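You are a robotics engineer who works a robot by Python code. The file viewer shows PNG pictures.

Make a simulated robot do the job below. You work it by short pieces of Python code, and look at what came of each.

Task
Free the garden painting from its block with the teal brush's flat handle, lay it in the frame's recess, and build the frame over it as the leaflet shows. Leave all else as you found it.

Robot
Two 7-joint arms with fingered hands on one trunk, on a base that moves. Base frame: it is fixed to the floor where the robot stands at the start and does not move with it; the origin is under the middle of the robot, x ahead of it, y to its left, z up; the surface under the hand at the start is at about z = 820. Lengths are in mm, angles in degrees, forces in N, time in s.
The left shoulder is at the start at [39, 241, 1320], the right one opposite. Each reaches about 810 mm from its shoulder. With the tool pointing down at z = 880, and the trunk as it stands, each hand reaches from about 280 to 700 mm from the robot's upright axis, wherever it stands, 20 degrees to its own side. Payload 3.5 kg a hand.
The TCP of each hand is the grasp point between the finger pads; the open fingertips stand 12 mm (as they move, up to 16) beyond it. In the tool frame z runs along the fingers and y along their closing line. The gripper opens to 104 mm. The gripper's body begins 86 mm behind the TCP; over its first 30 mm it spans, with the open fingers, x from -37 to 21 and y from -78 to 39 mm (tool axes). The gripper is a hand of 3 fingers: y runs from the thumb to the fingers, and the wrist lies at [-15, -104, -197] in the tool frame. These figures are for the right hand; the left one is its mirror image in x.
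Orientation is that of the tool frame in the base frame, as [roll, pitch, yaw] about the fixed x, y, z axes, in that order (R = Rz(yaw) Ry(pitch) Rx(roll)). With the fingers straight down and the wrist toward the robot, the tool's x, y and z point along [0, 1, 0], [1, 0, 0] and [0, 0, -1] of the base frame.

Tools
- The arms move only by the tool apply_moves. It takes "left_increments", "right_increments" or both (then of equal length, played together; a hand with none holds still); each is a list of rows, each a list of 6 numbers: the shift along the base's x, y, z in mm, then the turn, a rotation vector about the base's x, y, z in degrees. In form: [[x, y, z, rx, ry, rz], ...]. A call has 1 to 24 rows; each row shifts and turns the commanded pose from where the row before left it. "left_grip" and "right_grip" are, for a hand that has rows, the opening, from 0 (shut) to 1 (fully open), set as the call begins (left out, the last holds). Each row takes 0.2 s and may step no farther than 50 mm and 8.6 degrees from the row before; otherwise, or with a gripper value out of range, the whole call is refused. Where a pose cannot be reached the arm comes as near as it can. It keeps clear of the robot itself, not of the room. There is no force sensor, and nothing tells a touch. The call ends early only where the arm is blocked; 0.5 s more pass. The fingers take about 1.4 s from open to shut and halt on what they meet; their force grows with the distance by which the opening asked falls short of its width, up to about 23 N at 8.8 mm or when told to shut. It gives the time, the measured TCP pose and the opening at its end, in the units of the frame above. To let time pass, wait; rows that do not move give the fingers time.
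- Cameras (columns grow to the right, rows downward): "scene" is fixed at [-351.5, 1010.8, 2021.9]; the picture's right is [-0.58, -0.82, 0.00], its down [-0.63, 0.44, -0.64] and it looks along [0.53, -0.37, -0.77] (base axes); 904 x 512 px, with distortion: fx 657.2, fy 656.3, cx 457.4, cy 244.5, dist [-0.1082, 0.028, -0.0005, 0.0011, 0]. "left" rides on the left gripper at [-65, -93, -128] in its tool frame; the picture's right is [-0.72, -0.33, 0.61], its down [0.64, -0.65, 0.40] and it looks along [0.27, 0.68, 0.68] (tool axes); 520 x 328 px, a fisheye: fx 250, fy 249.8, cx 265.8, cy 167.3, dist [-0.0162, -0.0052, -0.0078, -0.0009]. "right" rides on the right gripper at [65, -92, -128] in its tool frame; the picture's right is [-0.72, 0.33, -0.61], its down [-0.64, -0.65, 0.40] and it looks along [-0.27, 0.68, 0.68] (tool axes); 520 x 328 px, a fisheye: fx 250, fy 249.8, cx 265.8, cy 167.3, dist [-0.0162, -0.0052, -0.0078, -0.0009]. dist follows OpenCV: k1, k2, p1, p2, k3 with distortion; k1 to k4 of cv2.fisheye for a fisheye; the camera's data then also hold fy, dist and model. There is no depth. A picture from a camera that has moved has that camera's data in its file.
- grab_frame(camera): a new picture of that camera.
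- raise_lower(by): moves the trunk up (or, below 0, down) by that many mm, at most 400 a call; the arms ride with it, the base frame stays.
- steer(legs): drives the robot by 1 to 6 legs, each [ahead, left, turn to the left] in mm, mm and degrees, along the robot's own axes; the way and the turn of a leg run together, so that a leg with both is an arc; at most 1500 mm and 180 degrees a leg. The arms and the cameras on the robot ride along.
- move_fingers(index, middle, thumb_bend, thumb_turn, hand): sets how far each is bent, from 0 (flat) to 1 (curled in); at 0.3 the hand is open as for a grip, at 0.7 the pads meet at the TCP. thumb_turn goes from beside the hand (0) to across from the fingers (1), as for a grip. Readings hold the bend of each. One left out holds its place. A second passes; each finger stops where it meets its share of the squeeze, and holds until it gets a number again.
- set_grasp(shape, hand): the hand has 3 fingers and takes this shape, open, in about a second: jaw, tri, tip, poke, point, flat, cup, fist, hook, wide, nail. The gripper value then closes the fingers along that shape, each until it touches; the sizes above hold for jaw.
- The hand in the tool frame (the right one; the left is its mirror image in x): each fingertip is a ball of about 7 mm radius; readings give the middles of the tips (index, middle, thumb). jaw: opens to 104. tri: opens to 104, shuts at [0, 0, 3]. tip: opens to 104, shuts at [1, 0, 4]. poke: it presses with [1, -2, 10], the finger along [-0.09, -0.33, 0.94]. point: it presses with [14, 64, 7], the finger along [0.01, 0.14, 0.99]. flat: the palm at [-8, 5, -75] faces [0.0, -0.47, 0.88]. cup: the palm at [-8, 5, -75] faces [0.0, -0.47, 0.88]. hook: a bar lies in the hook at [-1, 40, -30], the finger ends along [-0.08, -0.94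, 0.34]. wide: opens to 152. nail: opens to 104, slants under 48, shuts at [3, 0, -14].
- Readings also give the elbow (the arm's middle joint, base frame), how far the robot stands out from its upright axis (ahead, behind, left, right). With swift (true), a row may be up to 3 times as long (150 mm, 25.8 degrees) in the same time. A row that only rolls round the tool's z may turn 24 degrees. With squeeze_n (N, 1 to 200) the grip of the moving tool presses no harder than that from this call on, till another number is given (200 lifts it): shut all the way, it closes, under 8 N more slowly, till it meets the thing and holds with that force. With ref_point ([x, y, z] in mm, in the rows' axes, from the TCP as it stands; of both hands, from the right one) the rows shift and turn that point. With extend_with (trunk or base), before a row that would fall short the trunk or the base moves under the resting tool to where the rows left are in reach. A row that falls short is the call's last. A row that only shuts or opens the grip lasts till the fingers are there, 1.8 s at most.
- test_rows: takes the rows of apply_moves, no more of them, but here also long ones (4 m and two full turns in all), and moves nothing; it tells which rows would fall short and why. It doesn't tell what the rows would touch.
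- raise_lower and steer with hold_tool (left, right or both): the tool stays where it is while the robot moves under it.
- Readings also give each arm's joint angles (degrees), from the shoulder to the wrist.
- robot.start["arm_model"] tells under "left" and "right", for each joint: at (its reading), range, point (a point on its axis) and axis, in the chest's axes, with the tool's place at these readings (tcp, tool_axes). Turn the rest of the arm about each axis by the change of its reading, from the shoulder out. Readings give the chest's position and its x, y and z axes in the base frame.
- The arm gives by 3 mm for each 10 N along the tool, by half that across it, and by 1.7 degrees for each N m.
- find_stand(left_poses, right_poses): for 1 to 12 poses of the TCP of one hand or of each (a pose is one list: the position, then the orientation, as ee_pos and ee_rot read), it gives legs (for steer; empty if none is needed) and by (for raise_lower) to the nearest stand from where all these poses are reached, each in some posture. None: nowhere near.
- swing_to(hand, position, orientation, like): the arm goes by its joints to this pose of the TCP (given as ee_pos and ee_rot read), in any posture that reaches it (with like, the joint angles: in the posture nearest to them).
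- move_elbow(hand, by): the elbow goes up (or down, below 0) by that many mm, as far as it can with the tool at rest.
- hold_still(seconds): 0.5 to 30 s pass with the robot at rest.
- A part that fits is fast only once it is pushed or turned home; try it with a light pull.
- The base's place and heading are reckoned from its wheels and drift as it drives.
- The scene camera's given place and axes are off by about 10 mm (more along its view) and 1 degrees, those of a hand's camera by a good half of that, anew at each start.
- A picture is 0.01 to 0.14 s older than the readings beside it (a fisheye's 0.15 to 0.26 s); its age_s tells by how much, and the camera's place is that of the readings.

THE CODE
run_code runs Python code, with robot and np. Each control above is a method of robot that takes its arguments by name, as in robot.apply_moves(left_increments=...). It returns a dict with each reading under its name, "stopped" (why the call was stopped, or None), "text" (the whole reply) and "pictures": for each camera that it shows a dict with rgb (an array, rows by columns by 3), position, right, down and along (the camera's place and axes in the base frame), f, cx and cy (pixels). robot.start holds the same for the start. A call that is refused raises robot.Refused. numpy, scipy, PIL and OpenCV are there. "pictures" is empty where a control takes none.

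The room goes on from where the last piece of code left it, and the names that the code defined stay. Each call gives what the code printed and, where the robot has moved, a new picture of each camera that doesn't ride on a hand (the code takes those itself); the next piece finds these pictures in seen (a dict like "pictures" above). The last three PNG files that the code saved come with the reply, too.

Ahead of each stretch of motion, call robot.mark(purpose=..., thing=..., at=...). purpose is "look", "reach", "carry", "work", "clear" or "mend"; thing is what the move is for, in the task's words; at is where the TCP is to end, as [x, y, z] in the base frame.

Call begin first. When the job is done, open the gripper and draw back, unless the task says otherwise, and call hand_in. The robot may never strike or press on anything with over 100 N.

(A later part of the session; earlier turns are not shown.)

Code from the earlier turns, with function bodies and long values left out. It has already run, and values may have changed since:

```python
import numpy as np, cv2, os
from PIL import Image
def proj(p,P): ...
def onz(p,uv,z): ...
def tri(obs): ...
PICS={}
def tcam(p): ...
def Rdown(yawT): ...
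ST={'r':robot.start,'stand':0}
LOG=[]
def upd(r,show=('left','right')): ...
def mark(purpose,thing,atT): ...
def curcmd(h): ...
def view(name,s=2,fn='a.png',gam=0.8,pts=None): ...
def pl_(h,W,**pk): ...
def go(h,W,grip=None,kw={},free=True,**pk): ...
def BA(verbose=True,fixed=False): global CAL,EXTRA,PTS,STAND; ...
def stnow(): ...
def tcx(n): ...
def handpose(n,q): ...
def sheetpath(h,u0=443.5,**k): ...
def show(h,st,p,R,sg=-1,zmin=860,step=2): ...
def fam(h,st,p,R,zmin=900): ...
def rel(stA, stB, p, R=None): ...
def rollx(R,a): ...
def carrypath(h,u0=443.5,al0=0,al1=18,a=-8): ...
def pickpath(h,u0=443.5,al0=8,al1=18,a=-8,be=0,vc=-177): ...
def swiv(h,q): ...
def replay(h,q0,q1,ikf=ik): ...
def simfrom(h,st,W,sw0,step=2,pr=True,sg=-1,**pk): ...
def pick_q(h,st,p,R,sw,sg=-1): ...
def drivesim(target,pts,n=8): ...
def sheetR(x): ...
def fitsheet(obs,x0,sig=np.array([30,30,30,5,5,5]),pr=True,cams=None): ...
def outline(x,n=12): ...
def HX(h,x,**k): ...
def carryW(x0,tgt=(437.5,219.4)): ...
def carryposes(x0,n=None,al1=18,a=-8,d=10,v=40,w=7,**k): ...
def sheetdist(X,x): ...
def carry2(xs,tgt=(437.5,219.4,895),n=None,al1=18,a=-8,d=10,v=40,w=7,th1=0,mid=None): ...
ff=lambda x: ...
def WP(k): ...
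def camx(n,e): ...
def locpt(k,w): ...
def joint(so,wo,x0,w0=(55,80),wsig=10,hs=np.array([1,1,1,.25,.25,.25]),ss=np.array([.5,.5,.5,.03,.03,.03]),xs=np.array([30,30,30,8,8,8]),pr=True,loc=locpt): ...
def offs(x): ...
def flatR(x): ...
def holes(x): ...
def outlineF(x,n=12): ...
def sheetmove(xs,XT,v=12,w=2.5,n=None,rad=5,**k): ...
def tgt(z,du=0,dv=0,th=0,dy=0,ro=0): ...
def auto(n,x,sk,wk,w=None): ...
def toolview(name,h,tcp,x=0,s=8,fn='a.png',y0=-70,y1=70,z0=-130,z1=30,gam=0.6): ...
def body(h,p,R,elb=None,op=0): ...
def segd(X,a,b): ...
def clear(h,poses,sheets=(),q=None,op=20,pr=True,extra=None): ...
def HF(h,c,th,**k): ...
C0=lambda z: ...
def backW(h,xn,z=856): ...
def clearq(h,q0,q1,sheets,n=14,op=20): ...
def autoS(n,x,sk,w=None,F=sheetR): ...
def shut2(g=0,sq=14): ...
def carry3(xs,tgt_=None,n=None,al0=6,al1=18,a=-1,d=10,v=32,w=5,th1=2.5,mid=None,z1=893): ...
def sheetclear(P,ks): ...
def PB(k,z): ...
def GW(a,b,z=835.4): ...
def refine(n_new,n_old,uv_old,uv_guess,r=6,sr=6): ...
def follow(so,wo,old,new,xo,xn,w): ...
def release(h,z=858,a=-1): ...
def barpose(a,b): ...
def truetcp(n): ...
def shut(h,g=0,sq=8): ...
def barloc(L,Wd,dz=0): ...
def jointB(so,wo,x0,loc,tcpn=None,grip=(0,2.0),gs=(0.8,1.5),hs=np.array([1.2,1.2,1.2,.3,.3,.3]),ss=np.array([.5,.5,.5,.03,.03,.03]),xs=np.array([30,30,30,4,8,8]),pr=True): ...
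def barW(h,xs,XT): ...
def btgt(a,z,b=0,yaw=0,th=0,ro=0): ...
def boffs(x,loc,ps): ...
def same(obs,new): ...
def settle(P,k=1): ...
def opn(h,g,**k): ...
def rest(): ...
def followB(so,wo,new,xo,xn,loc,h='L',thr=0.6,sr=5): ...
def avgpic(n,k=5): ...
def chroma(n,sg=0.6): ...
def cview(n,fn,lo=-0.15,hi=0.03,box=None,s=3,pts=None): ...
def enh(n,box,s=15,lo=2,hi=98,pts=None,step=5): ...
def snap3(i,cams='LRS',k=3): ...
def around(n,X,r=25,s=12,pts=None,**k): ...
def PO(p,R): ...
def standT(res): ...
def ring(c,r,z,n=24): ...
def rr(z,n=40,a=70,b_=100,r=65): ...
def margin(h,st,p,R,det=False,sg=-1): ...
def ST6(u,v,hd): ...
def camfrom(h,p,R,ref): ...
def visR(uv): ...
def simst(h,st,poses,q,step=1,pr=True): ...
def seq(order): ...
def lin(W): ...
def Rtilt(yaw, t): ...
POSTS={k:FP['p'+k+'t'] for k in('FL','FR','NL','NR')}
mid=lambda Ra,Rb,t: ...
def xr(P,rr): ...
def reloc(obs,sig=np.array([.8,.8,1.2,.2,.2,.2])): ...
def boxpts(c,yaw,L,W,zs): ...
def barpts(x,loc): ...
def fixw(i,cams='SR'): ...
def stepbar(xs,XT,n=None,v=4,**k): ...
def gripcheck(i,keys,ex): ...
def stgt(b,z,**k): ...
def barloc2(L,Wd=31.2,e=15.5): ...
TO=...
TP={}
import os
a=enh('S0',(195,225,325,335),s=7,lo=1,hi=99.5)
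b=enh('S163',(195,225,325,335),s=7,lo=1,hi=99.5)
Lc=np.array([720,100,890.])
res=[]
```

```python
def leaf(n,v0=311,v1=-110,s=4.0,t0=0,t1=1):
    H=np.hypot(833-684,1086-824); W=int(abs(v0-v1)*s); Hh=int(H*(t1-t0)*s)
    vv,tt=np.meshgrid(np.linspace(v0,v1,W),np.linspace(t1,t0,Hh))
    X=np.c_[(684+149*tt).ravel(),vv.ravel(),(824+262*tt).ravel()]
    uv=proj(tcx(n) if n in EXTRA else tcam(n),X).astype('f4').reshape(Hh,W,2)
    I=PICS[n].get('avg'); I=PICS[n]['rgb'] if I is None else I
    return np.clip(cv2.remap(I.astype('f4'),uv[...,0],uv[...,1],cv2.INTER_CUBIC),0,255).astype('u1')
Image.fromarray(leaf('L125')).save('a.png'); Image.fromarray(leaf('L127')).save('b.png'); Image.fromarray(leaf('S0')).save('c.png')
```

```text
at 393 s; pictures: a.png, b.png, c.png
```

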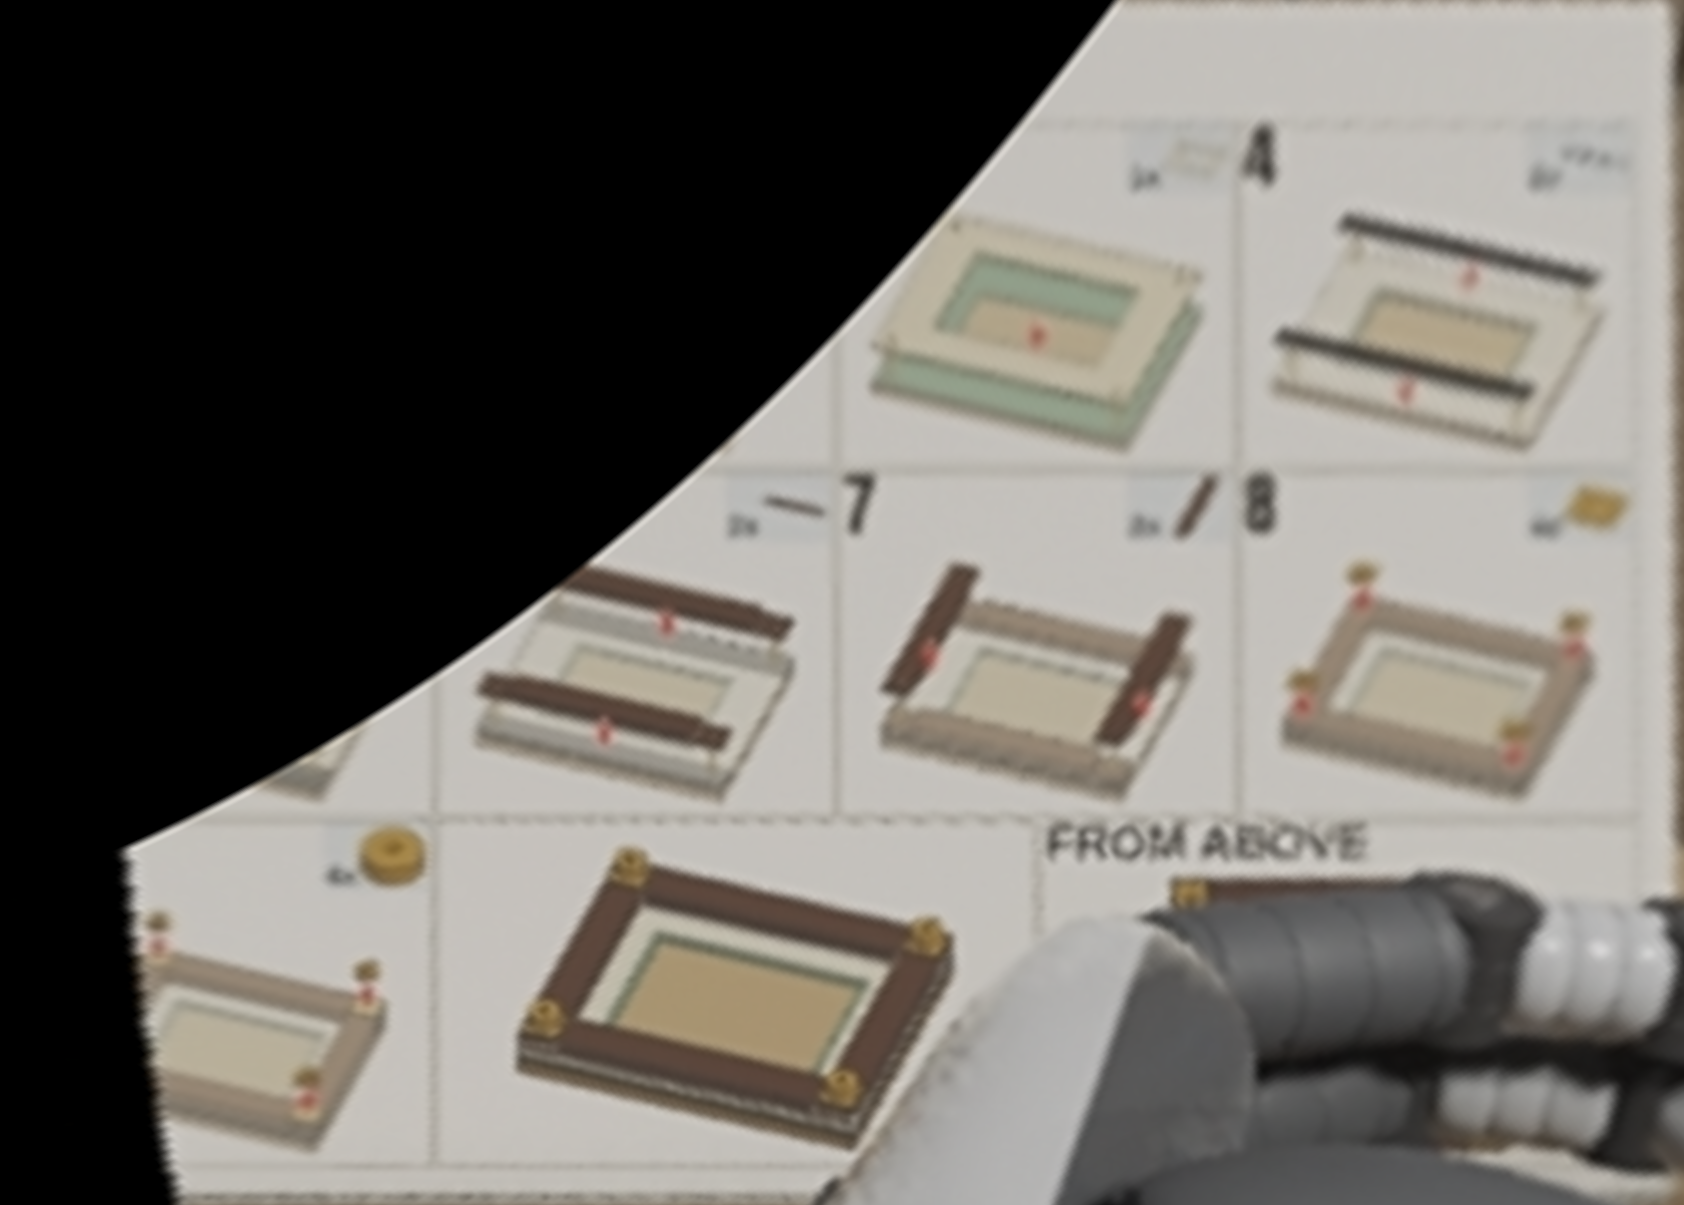

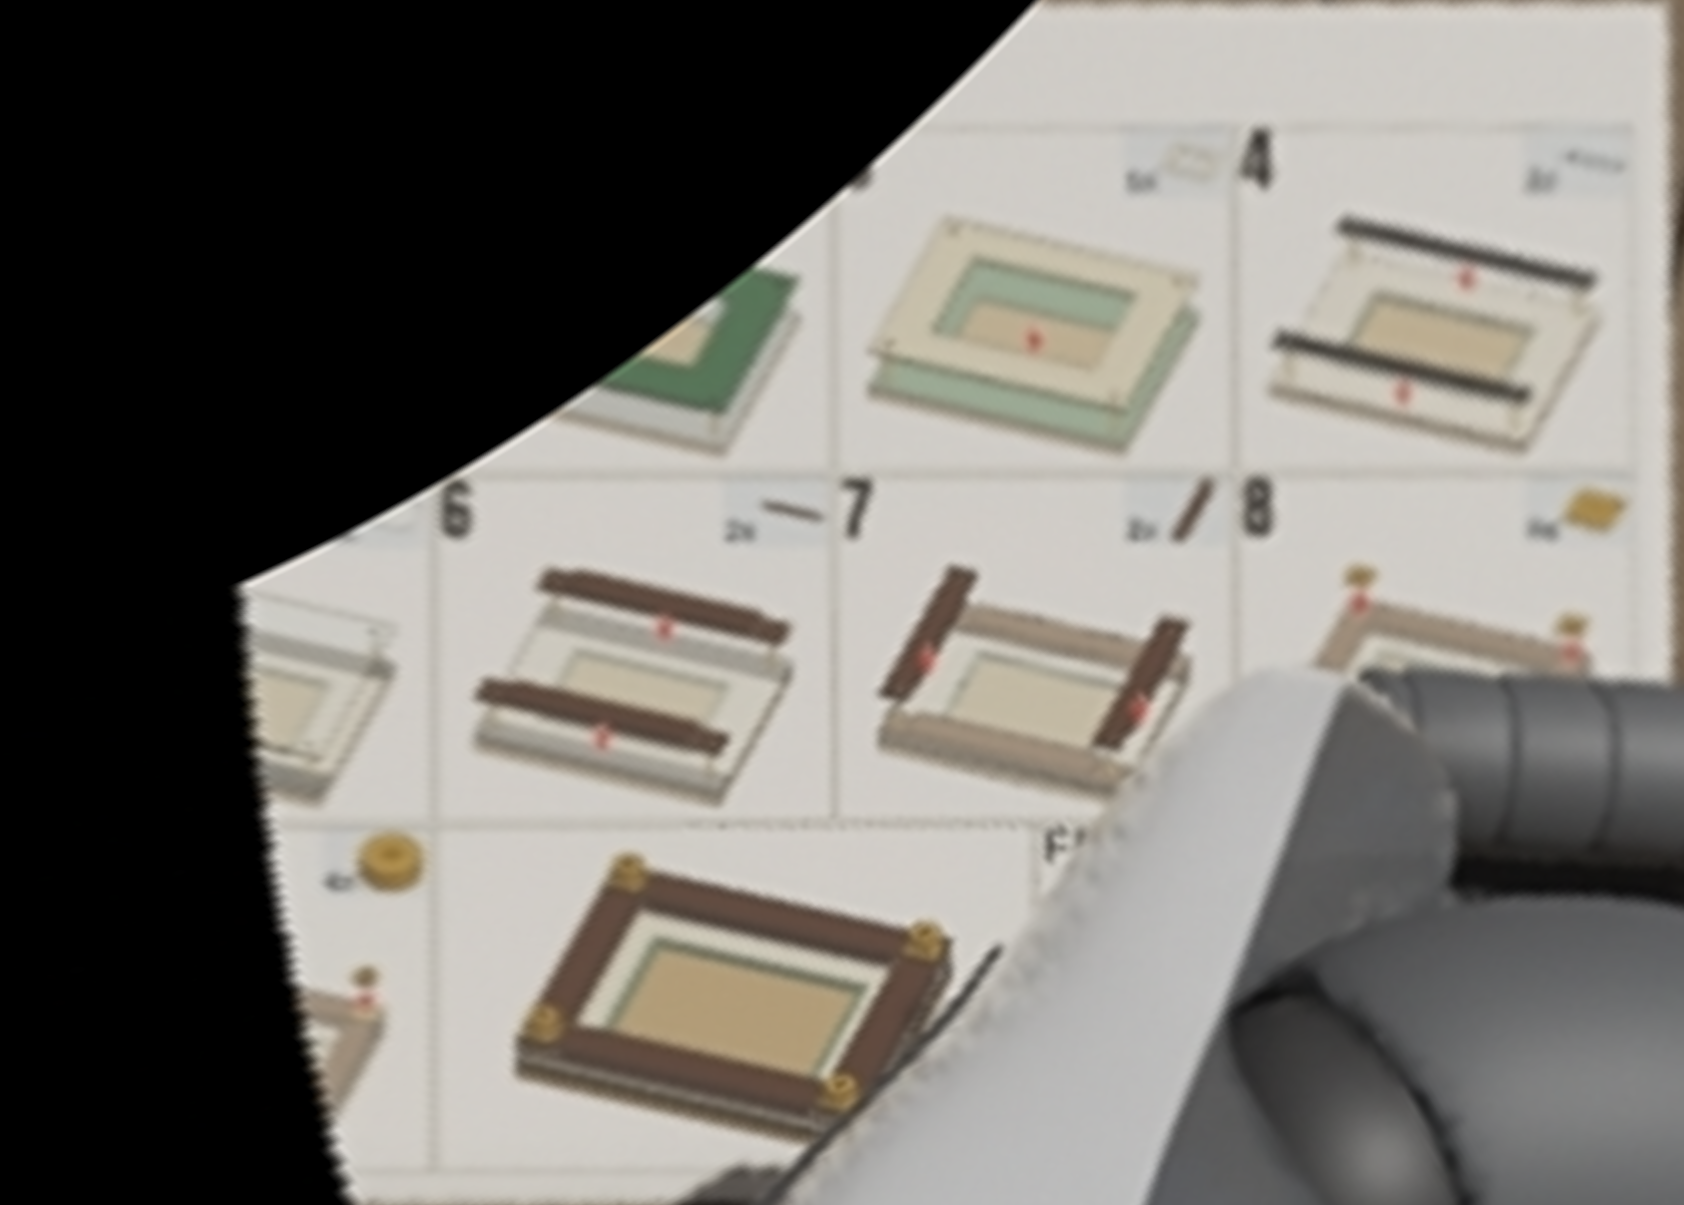

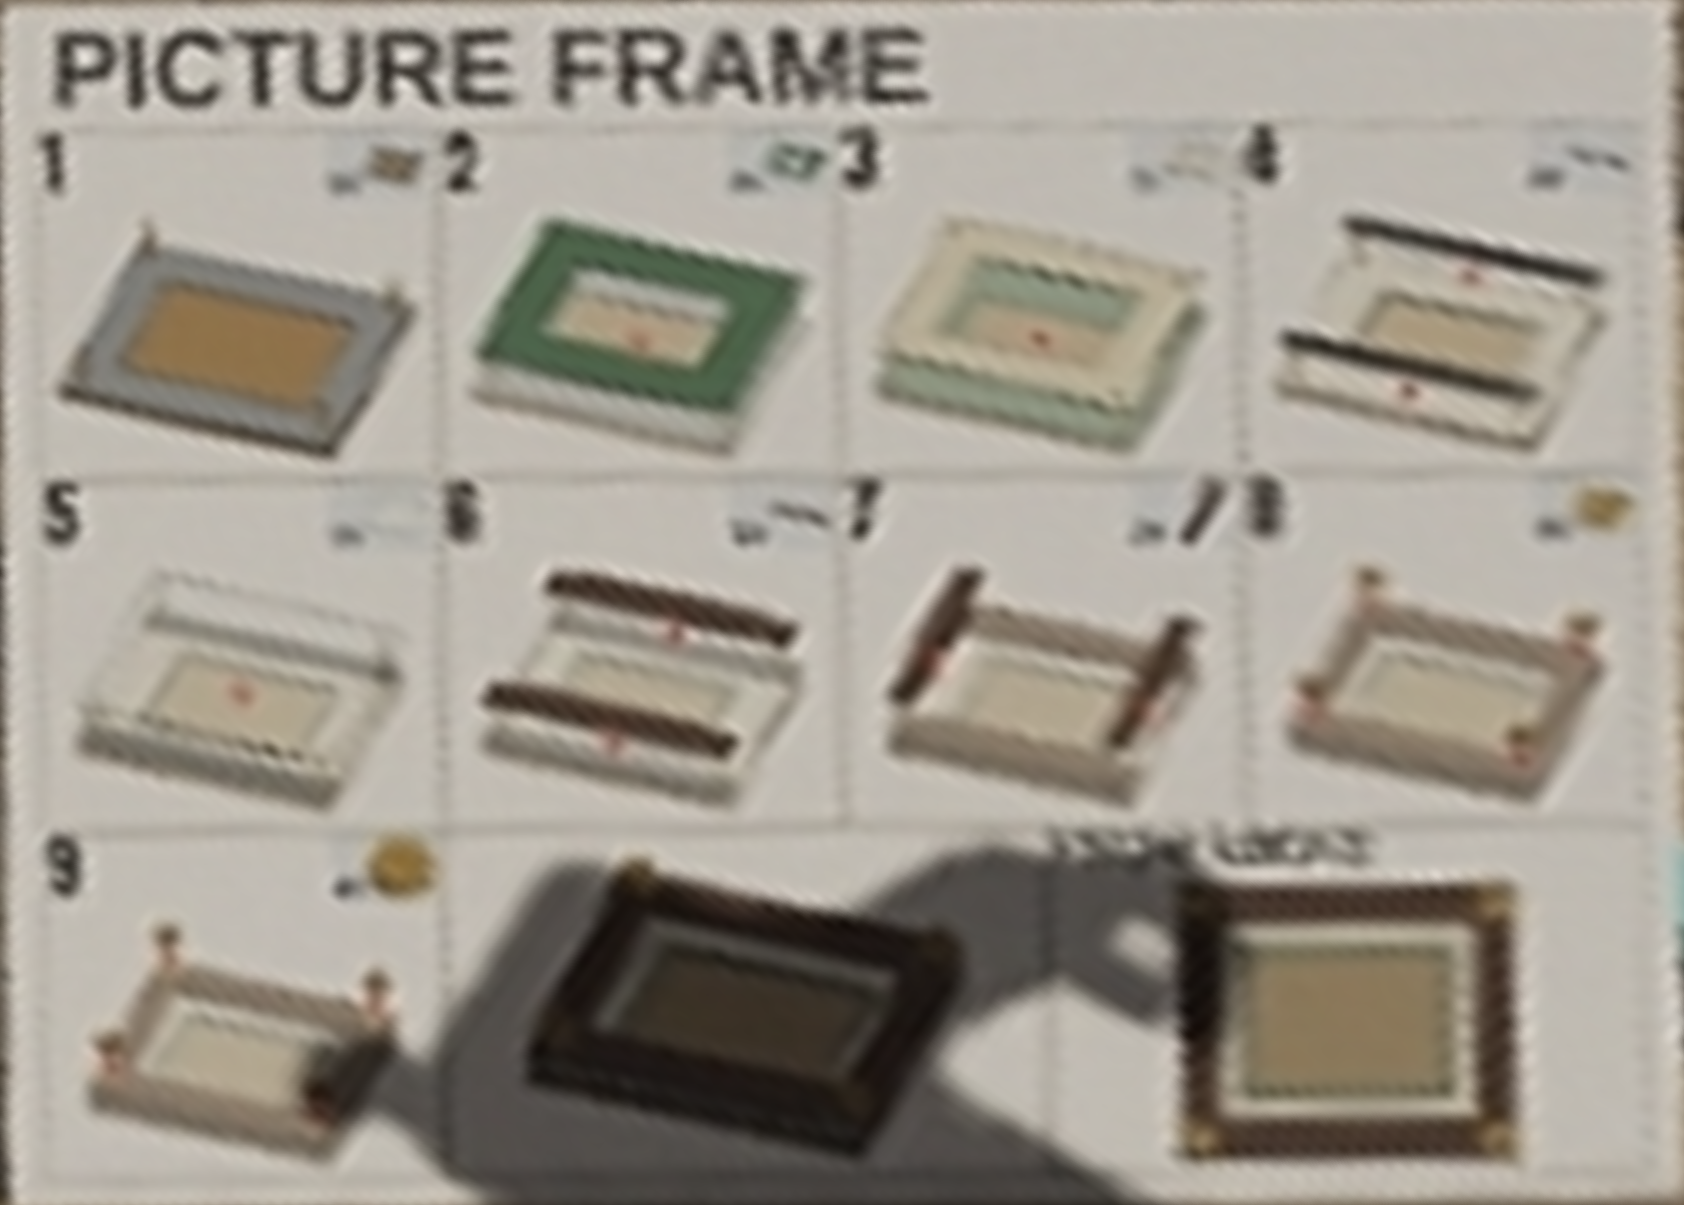

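```python
EXTRA['S163']=EXTRA.get('S160'); print(EXTRA.get('S160'))
c=tcx('S160')
for k,uv,z in [('P1',(276.8,247.0),838),('P2',(258.0,263.1),838),('P3',(222.2,299.3),838),('P4',(277.5,268.0),831),('N4',(291.9,256.3),842),('N3',(253.7,289.8),842),('N2',(233.6,307.8),842),('N1',(233.0,283.2),842)]:
    print(k,onz(c,uv,z).round(1))
for k,uvs,z in [('P1',[(277.1,240.8),(285,246.2),(276.5,252.7),(269.2,247.5)],838),('P2',[(258.4,256.7),(266.2,262.4),(257.8,269),(250,263.5)],838),('P3',[(222.7,292.6),(230.7,298),(222.2,305.6),(214.2,300)],838),('P4',[(276,261.9),(285.3,265.2),(279.5,274.2),(269.8,270.2)],831)]:
    X=np.array([onz(c,u,z) for u in uvs]).reshape(-1,3); print(k,X[:,:2].round(1).tolist(),np.linalg.norm(X-np.roll(X,1,0),axis=1).round(1))
st=stnow(); print(st)
for k,p in [('P1',(931.7,529.2,840)),('P2',(932.7,589,840)),('P3',(921,709,840)),('P4',(892,568,830))]:
    print(k,'yaw',[(y,round(margin('left',st,np.array(p,float),Rdown(y)))) for y in (20,0,-20,-45,-70,-90,-110)])
    print(k,'tilt',[(t,round(margin('left',st,np.array(p,float),Rtilt(-90,t)))) for t in (10,15,20,25,30,40)])
for r in LOG:
    if 'nail' in r.get('text',''): print(r['time'],r['text'][:200]); break
```

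```text
[ 0.0459843  -0.09796632 -0.0597137  -0.0091099  -0.00351155 -0.00162856]
P1 [[932.2 528.7 838. ]]
P2 [[932.7 588.8 838. ]]
P3 [[922.2 707.9 838. ]]
P4 [[890.3 569.  831. ]]
N4 [[879.8 529.5 842. ]]
N3 [[881.1 649.  842. ]]
N2 [[881.1 709.3 842. ]]
N1 [[933.2 664.4 842. ]]
P1 [[945.5, 514.8], [918.0, 515.5], [920.1, 541.4], [945.8, 540.5]] [25.7 27.5 26.  25.7]
P2 [[946.1, 575.1], [918.6, 576.0], [920.2, 601.1], [947.1, 600.7]] [25.7 27.5 25.1 26.8]
P3 [[935.4, 694.9], [909.3, 694.0], [909.2, 719.4], [935.5, 720.0]] [25.1 26.1 25.3 26.3]
P4 [[906.3, 558.4], [881.5, 552.4], [873.5, 579.0], [900.2, 584.2]] [26.4 25.5 27.7 27.2]
(np.float64(123.92399732424515), np.float64(603.5564181739023), np.float64(-64.19997516091159), np.float64(1243.3), np.float64(5.688610731738665), 0.0)
P1 yaw [(20, 29), (0, 36), (-20, 35), (-45, 21), (-70, -99), (-90, -99), (-110, -99)]
P1 tilt [(10, -99), (15, -99), (20, 13), (25, 24), (30, 31), (40, 41)]
P2 yaw [(20, 38), (0, 42), (-20, 39), (-45, 24), (-70, -99), (-90, -99), (-110, -99)]
P2 tilt [(10, -99), (15, -99), (20, 15), (25, 25), (30, 33), (40, 42)]
P3 yaw [(20, 49), (0, 49), (-20, 43), (-45, 25), (-70, -99), (-90, -99), (-110, -99)]
P3 tilt [(10, -99), (15, -99), (20, 12), (25, 23), (30, 31), (40, 40)]
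P4 yaw [(20, 43), (0, 48), (-20, 49), (-45, 42), (-70, 21), (-90, -99), (-110, -99)]
P4 tilt [(10, 19), (15, 29), (20, 37), (25, 43), (30, 48), (40, 46)]
at 393 s; pictures: none, as the robot has not moved
```

```python
p0,R0=curcmd('left'); print(p0,R0)
q0=ST['r']['left_joint angles']; print(q0, ST['r']['left_fingertips'], [k for k in ST['r'].keys()])
W=[(p0+[0,0,70],R0),((620,450,960),Rdown(-55)),((860,570,930),Rdown(-8)),((932.7,588.8,880),Rdown(0))]
P=pl_('left',W); print(len(P)); print(simst('left',stnow(),P,q0,step=2))
for k in POSTS: print(k,[(y,round(margin('left',stnow(),POSTS[k]+[0,0,-5],Rdown(y)))) for y in (20,0,-20,-45,-70,-90,-110,-135,-180)])
```

```text
[436.75918789 340.01203218 856.51387557] [[ 0.99970585 -0.02424348 -0.00068634]
 [-0.02424356 -0.99970608 -0.00011479]
 [-0.00068336  0.00013139 -0.99999976]]
[24.3, 46.5, -45.8, 123.0, 27.7, -64.8, 29.9] [[-6.5, 27.1, 4.6], [10.5, 26.9, 3.4], [0.2, -27.9, 3.3]] ['stopped', 'text', 'time', 'left_ee_pos', 'left_ee_rot', 'left_grip_width', 'left_shape', 'left_bend', 'left_fingertips', 'left_joint angles', 'left_elbow', 'right_ee_pos', 'right_ee_rot', 'right_grip_width', 'right_shape', 'right_bend', 'right_fingertips', 'right_joint angles', 'right_elbow', 'trunk travel left (down, up)', 'robot x, y, heading', 'stands out', 'chest position', 'chest axes', 'pictures']
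17
   [437. 340. 877.] [26, 47, -45, 126, 30, -68, 31] sw 60 td 201 e 0.0 elb [ 577.  694. 1041.] wr [ 454.  444. 1074.]
   [465. 357. 932.] [28, 53, -38, 133, 36, -75, 36] sw 63 td 201 e 0.0 elb [ 598.  705. 1069.] wr [ 472.  462. 1129.]
   [534. 398. 944.] [18, 68, -28, 136, 38, -70, 48] sw 74 td 225 e 0.0 elb [ 619.  762. 1123.] wr [ 516.  503. 1142.]
   [604. 440. 955.] [3, 89, -18, 135, 40, -57, 67] sw 96 td 261 e 0.0 elb [ 632.  798. 1226.] wr [ 562.  537. 1152.]
   [675. 477. 953.] [2, 106, -27, 128, 37, -44, 88] sw 117 td 306 e 0.2 elb [ 627.  792. 1309.] wr [ 610.  561. 1151.]
   [747. 514. 944.] [4, 107, -33, 118, 40, -41, 93] sw 122 td 348 e 0.1 elb [ 624.  794. 1316.] wr [ 665.  579. 1141.]
   [820. 550. 935.] [2, 105, -33, 104, 48, -40, 92] sw 122 td 373 e 0.1 elb [ 627.  793. 1303.] wr [ 724.  593. 1132.]
   [883. 576. 914.] [-2, 93, -22, 87, 52, -46, 81] sw 110 td 377 e 0.0 elb [ 633.  797. 1244.] wr [ 780.  600. 1111.]
   [933. 589. 880.] [12, 73, -15, 68, 44, -54, 61] sw 83 td 362 e 0.0 elb [ 624.  780. 1150.] wr [ 828.  604. 1077.]
(array([ 12.31245637,  73.11765576, -15.39543703,  67.7364189 ,  44.34487637, -53.70209805,  61.32310903]), array([  8.,  40.,  68., 200., -15.,  -0.]))
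FL [(20, 14), (0, 22), (-20, 29), (-45, 24), (-70, 25), (-90, 30), (-110, 37), (-135, 38), (-180, 38)]
FR [(20, -99), (0, -99), (-20, 10), (-45, 31), (-70, 34), (-90, 28), (-110, 9), (-135, -99), (-180, -99)]
NL [(20, -99), (0, 5), (-20, 14), (-45, 21), (-70, 16), (-90, 15), (-110, 18), (-135, 26), (-180, 44)]
NR [(20, -99), (0, -99), (-20, -99), (-45, 18), (-70, 27), (-90, 32), (-110, 31), (-135, 23), (-180, -99)]
at 393 s; pictures: none, as the robot has not moved
```

```python
for W in [[(p0+[0,0,55],R0),((620,430,910),Rdown(-88)),((780,510,905),Rdown(-60)),((932.7,588.8,880),Rdown(0))],
          [(p0+[0,0,55],R0),((620,430,910),Rdown(-70)),((780,510,905),Rdown(-30)),((932.7,588.8,880),Rdown(0))],
          [(p0+[0,0,55],R0),((620,400,910),Rdown(-40)),((780,480,905),Rdown(-10)),((932.7,588.8,880),Rdown(0))]]:
    P=pl_('left',W); print(len(P)); print(simst('left',stnow(),P,q0,step=2))
```

```text
20
   [437. 340. 877.] [26, 47, -45, 126, 30, -68, 31] sw 60 td 201 e 0.0 elb [ 577.  694. 1041.] wr [ 454.  444. 1074.]
   [487. 365. 911.] [25, 59, -38, 129, 41, -65, 29] sw 68 td 227 e 0.0 elb [ 607.  728. 1086.] wr [ 503.  469. 1108.]
   [559. 400. 911.] [17, 74, -32, 125, 52, -48, 23] sw 84 td 280 e 0.0 elb [ 626.  776. 1152.] wr [ 572.  505. 1108.]
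   [631. 436. 909.] [11, 88, -31, 117, 65, -32, 16] sw 100 td 332 e 0.1 elb [ 632.  797. 1219.] wr [ 638.  541. 1107.]
   [703. 471. 907.] [7, 97, -35, 109, 69, -20, 23] sw 113 td 365 e 0.1 elb [ 631.  801. 1261.] wr [ 687.  576. 1105.]
   [774. 507. 904.] [5, 99, -37, 99, 77, -16, 23] sw 119 td 376 e 0.2 elb [ 630.  800. 1272.] wr [ 736.  606. 1101.]
   [814. 528. 899.] [8, 97, -40, 95, 64, -20, 44] sw 118 td 377 e 0.0 elb [ 630.  803. 1262.] wr [ 753.  614. 1097.]
   [851. 546. 893.] [11, 94, -39, 89, 57, -27, 58] sw 114 td 378 e 0.0 elb [ 631.  802. 1245.] wr [ 770.  615. 1091.]
   [887. 565. 887.] [13, 88, -37, 82, 54, -37, 64] sw 108 td 376 e 0.0 elb [ 631.  798. 1219.] wr [ 792.  612. 1085.]
   [924. 584. 881.] [19, 80, -33, 71, 51, -47, 66] sw 97 td 370 e 0.0 elb [ 631.  784. 1183.] wr [ 820.  606. 1079.]
   [933. 589. 880.] [21, 78, -33, 68, 50, -49, 66] sw 93 td 367 e 0.0 elb [ 631.  778. 1174.] wr [ 828.  604. 1077.]
(array([ 21.36531663,  78.13450907, -32.82621628,  67.72212284,  49.50063252, -49.37058361,  66.47632121]), array([ 14.,  16.,  68., 201., -11.,  -0.]))
17
   [437. 340. 877.] [26, 47, -45, 126, 30, -68, 31] sw 60 td 201 e 0.0 elb [ 577.  694. 1041.] wr [ 454.  444. 1074.]
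   [486. 364. 911.] [24, 57, -37, 131, 36, -68, 35] sw 67 td 218 e 0.0 elb [ 602.  725. 1079.] wr [ 493.  469. 1108.]
   [558. 400. 911.] [15, 71, -29, 129, 40, -57, 40] sw 80 td 258 e 0.0 elb [ 620.  774. 1135.] wr [ 550.  505. 1108.]
   [629. 435. 910.] [4, 85, -24, 124, 42, -44, 51] sw 97 td 303 e 0.0 elb [ 630.  798. 1203.] wr [ 603.  537. 1107.]
   [688. 464. 908.] [-1, 94, -25, 119, 37, -39, 70] sw 109 td 332 e 0.0 elb [ 632.  797. 1248.] wr [ 637.  556. 1105.]
   [745. 493. 906.] [0, 97, -28, 112, 38, -39, 81] sw 114 td 357 e 0.1 elb [ 632.  796. 1262.] wr [ 673.  570. 1103.]
   [808. 525. 900.] [0, 95, -27, 101, 43, -40, 82] sw 113 td 376 e 0.1 elb [ 632.  797. 1253.] wr [ 719.  582. 1097.]
   [879. 561. 889.] [3, 86, -22, 85, 48, -46, 73] sw 102 td 376 e 0.2 elb [ 630.  799. 1207.] wr [ 779.  595. 1086.]
   [933. 589. 880.] [14, 75, -20, 68, 46, -52, 63] sw 87 td 364 e 0.0 elb [ 626.  780. 1158.] wr [ 828.  604. 1077.]
(array([ 14.45036262,  74.94098882, -20.47277396,  67.73609506,  46.16721814, -52.2282372 ,  63.14721316]), array([ 13.,  38.,  68., 201., -11.,  -0.]))
18
   [437. 340. 877.] [26, 47, -45, 126, 30, -68, 31] sw 60 td 201 e 0.0 elb [ 577.  694. 1042.] wr [ 454.  444. 1075.]
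   [468. 350. 911.] [26, 51, -40, 131, 31, -74, 39] sw 61 td 204 e 0.0 elb [ 590.  704. 1058.] wr [ 470.  456. 1109.]
   [521. 368. 911.] [22, 55, -34, 130, 28, -76, 49] sw 64 td 220 e 0.0 elb [ 597.  729. 1071.] wr [ 496.  470. 1108.]
   [575. 385. 910.] [18, 59, -29, 128, 26, -79, 59] sw 67 td 242 e 0.0 elb [ 601.  745. 1082.] wr [ 523.  478. 1108.]
   [630. 407. 909.] [15, 62, -23, 124, 26, -81, 68] sw 69 td 270 e 0.0 elb [ 605.  758. 1094.] wr [ 557.  483. 1107.]
   [706. 443. 907.] [9, 67, -16, 116, 29, -78, 74] sw 75 td 311 e 0.0 elb [ 612.  778. 1119.] wr [ 616.  499. 1105.]
   [779. 482. 903.] [7, 70, -11, 105, 32, -76, 78] sw 77 td 345 e 0.1 elb [ 615.  786. 1133.] wr [ 679.  515. 1101.]
   [848. 529. 894.] [2, 74, -7, 92, 37, -65, 74] sw 82 td 364 e 0.1 elb [ 618.  796. 1150.] wr [ 746.  554. 1091.]
   [916. 577. 883.] [7, 72, -9, 74, 41, -57, 63] sw 80 td 361 e 0.2 elb [ 619.  787. 1144.] wr [ 811.  594. 1080.]
   [933. 589. 880.] [10, 71, -9, 68, 42, -56, 59] sw 78 td 358 e 0.0 elb [ 620.  780. 1139.] wr [ 828.  604. 1077.]
(array([ 10.4768082 ,  70.54006644,  -9.49786801,  67.74063756,  41.80071386, -55.63850729,  58.7794884 ]), array([ 13.,  56.,  68., 201., -10.,  -0.]))
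at 393 s; pictures: none, as the robot has not moved
```

```python
mark('reach','corner plate',(932.7,588.8,885))
W=[(p0+[0,0,58],R0),((620,400,915),Rdown(-40)),((780,480,908),Rdown(-10)),((932.7,588.8,885),Rdown(0))]
r=go('left',W,rad=35,vend=20,kw=dict(squeeze_n=200))
r=robot.set_grasp(shape='nail',hand='left'); upd(r,('left',)); print(r['left_fingertips'],r['left_bend'],r['left_shape']); print(r['text'][:600])
snap3(164,'LS',k=4); view('L164',s=3,fn='a.png'); view('S164',s=2,fn='b.png')
```

```text
left t 397.8 [933.9 588.9 884.7] z [-0.003  0.002 -1.   ] y [ 1.    -0.003 -0.003] w 38.8 elb [ 619.  779. 1139.] q [11, 70, -9, 67, 42, -56, 57]
   err [ 1.8  0.2 -0.4] [ 0.15  0.28 -0.31]
left t 398.7 [933.9 588.9 884.7] z [-0.003  0.002 -1.   ] y [ 1.    -0.003 -0.003] w 97.0 elb [ 619.  779. 1139.] q [11, 70, -9, 67, 42, -56, 57]
[[0.1, 57.7, 3.8], [9.1, -2.6, -44.9], [-0.2, -57.9, 1.9]] [0.31, 0.92, 0.35, 0.98] nail
time: 398.7
left_ee_pos: [668.8, 837.4, 885.0]
left_ee_rot: [-179.7, -0.1, 107.9]
left_grip_width: 97.0
left_shape: nail
left_bend: [0.31, 0.92, 0.35, 0.98]
left_fingertips: [[0.1, 57.7, 3.8], [9.1, -2.6, -44.9], [-0.2, -57.9, 1.9]]
left_joint angles: [11.2, 70.4, -8.9, 67.2, 42.2, -56.3, 57.0]
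left_elbow: [309.4, 919.6, 1139.3]
right_ee_pos: [144.6, 177.6, 888.4]
right_ee_rot: [-160.3, -52.1, 31.9]
right_grip_width: 6.7
right_shape: jaw
right_bend: [0.68, 0.68, 0.67, 1.0]
right_fingertips: [[7.5, 9.9, 3.9], [-11.0, 9.6, 3.6], [0.2, -11.4, 3.3]]
right_joint angles: [34.7, 38.3, -42.1, 89.6, 77
at 399 s; pictures: scene, a.png, b.png
```

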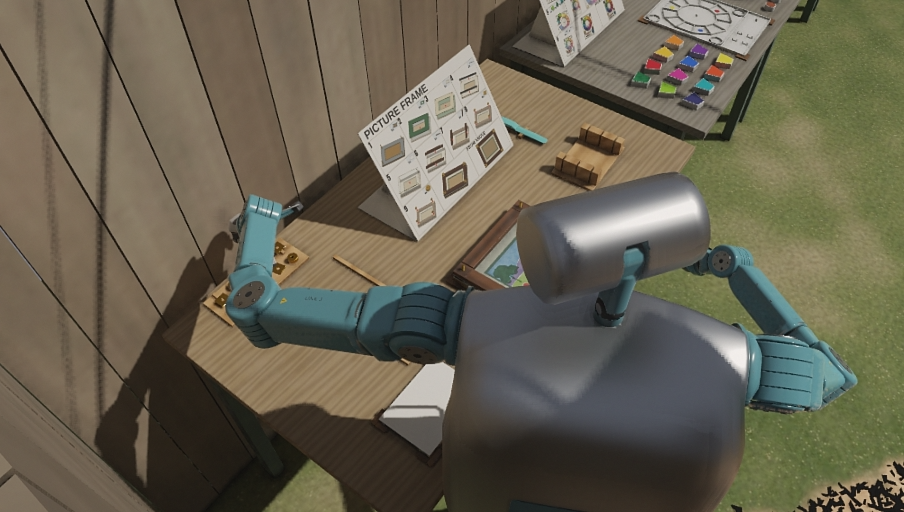

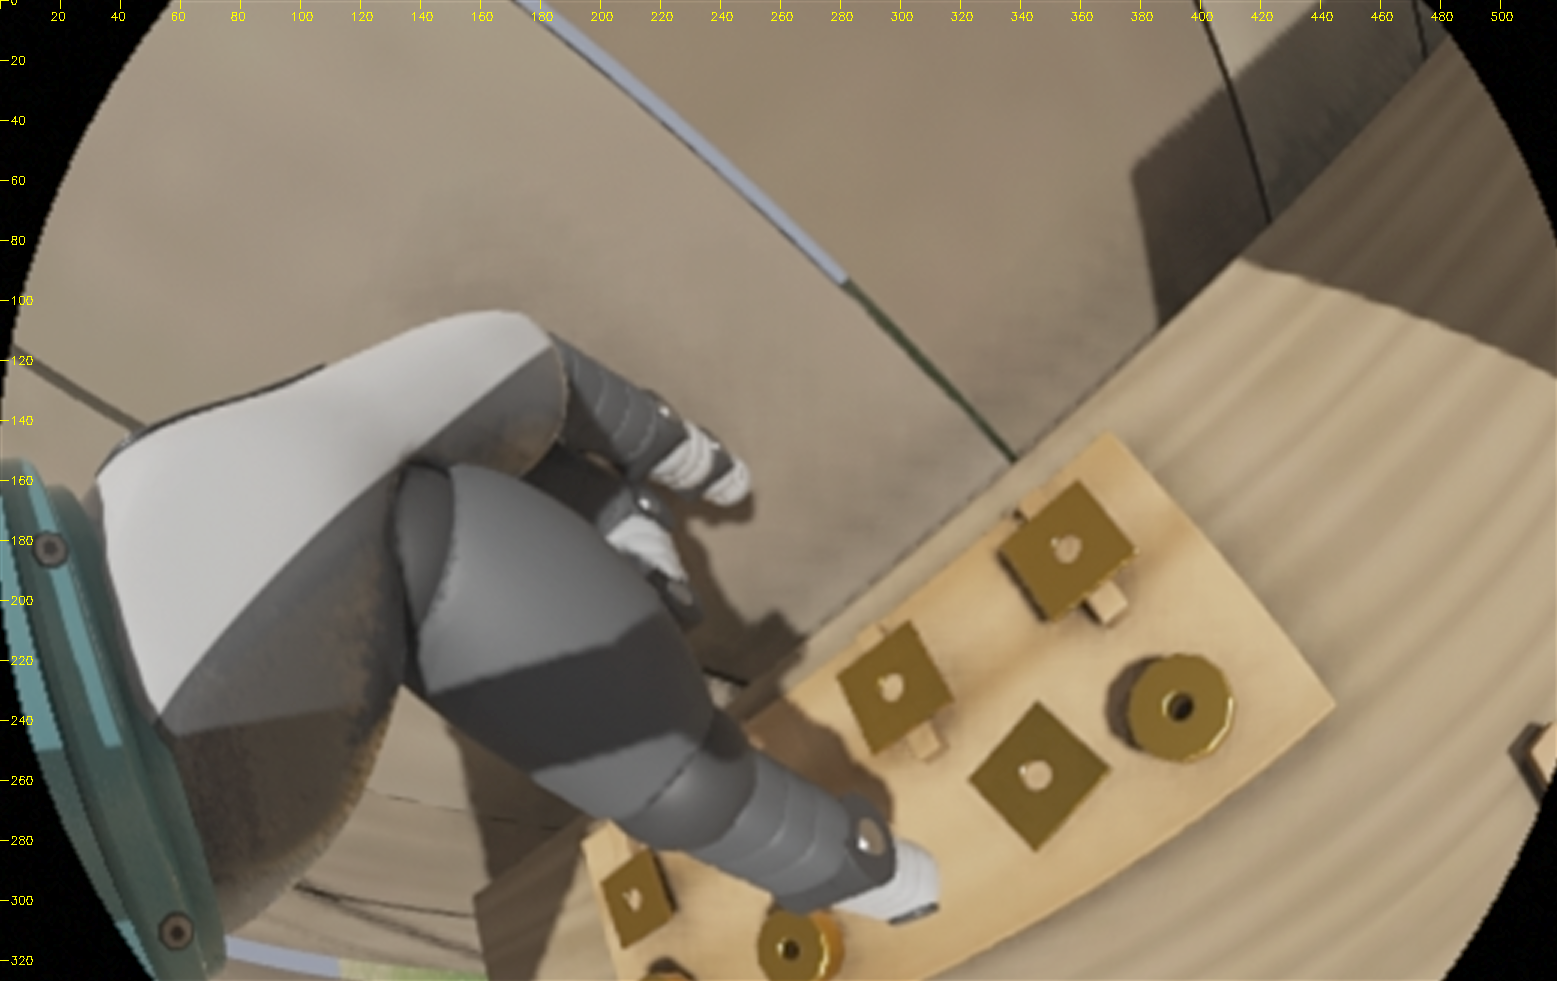

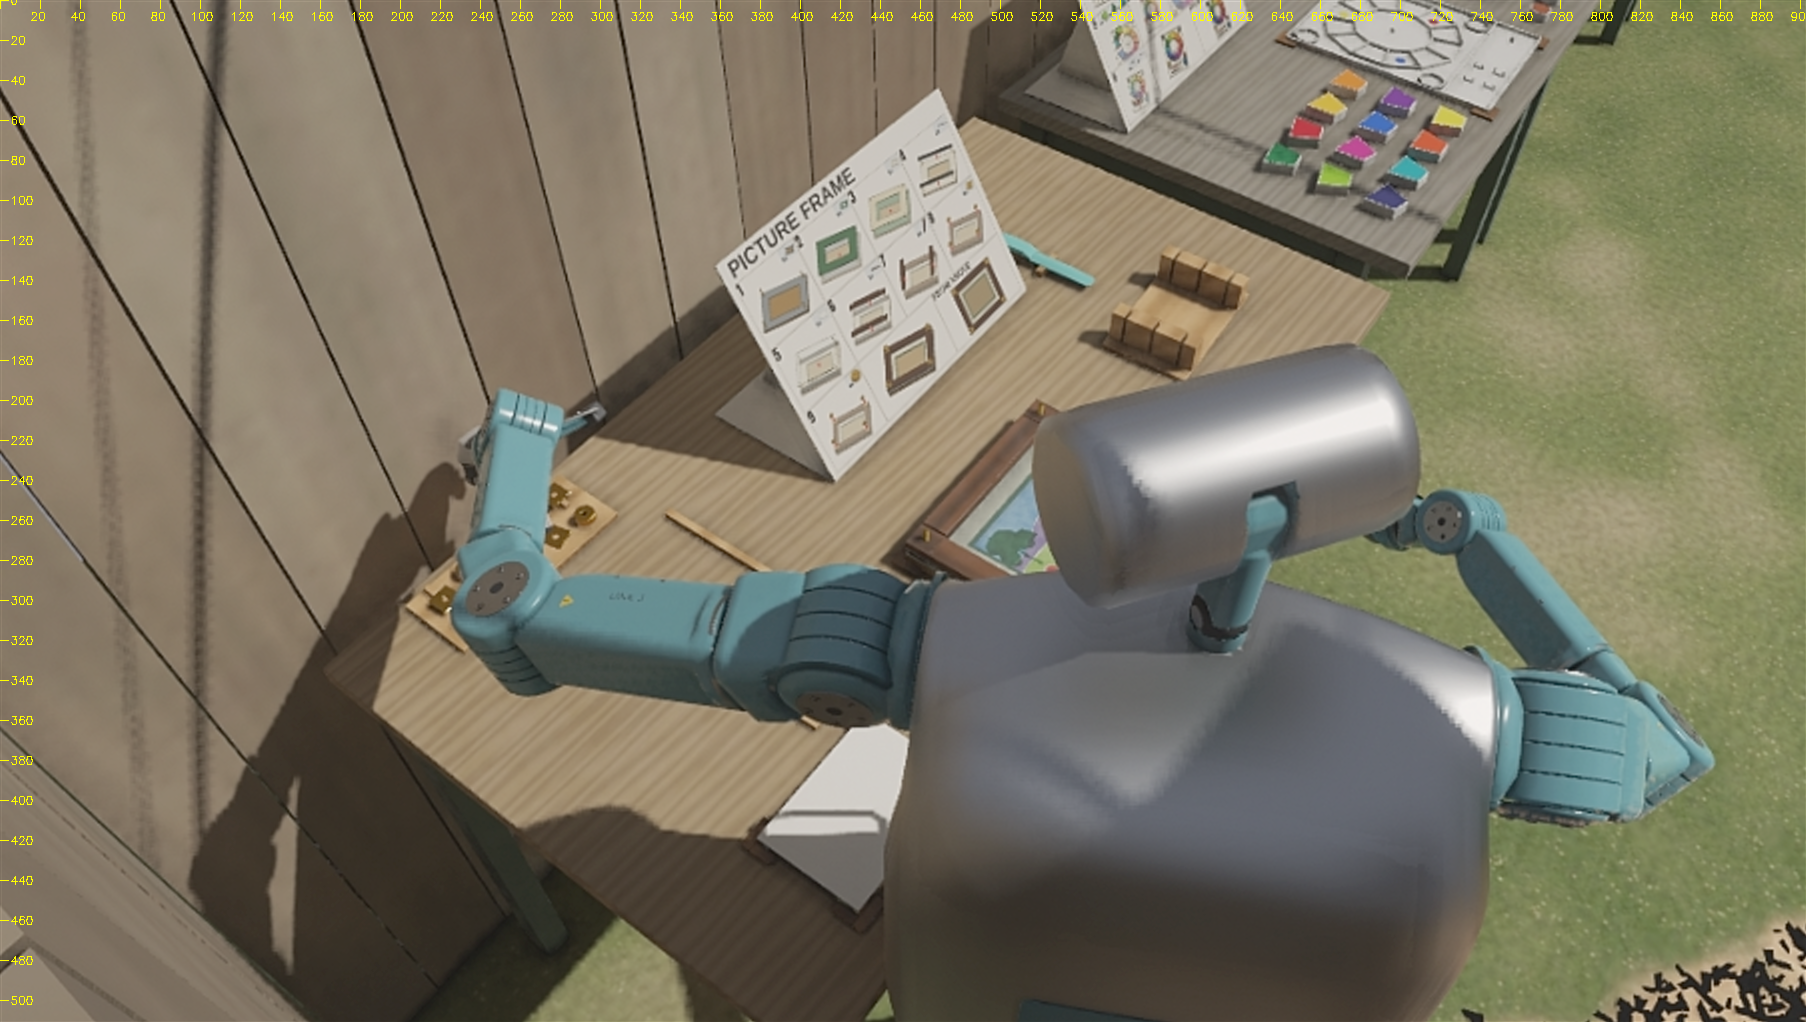

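```python
Image.fromarray(enh('L164',(270,135,450,295),s=10,lo=1,hi=99.5)).save('a.png')
Image.fromarray(enh('L164',(185,265,325,327),s=12,lo=1,hi=99.5)).save('b.png')
```

```text
at 399 s; pictures: a.png, b.png
```

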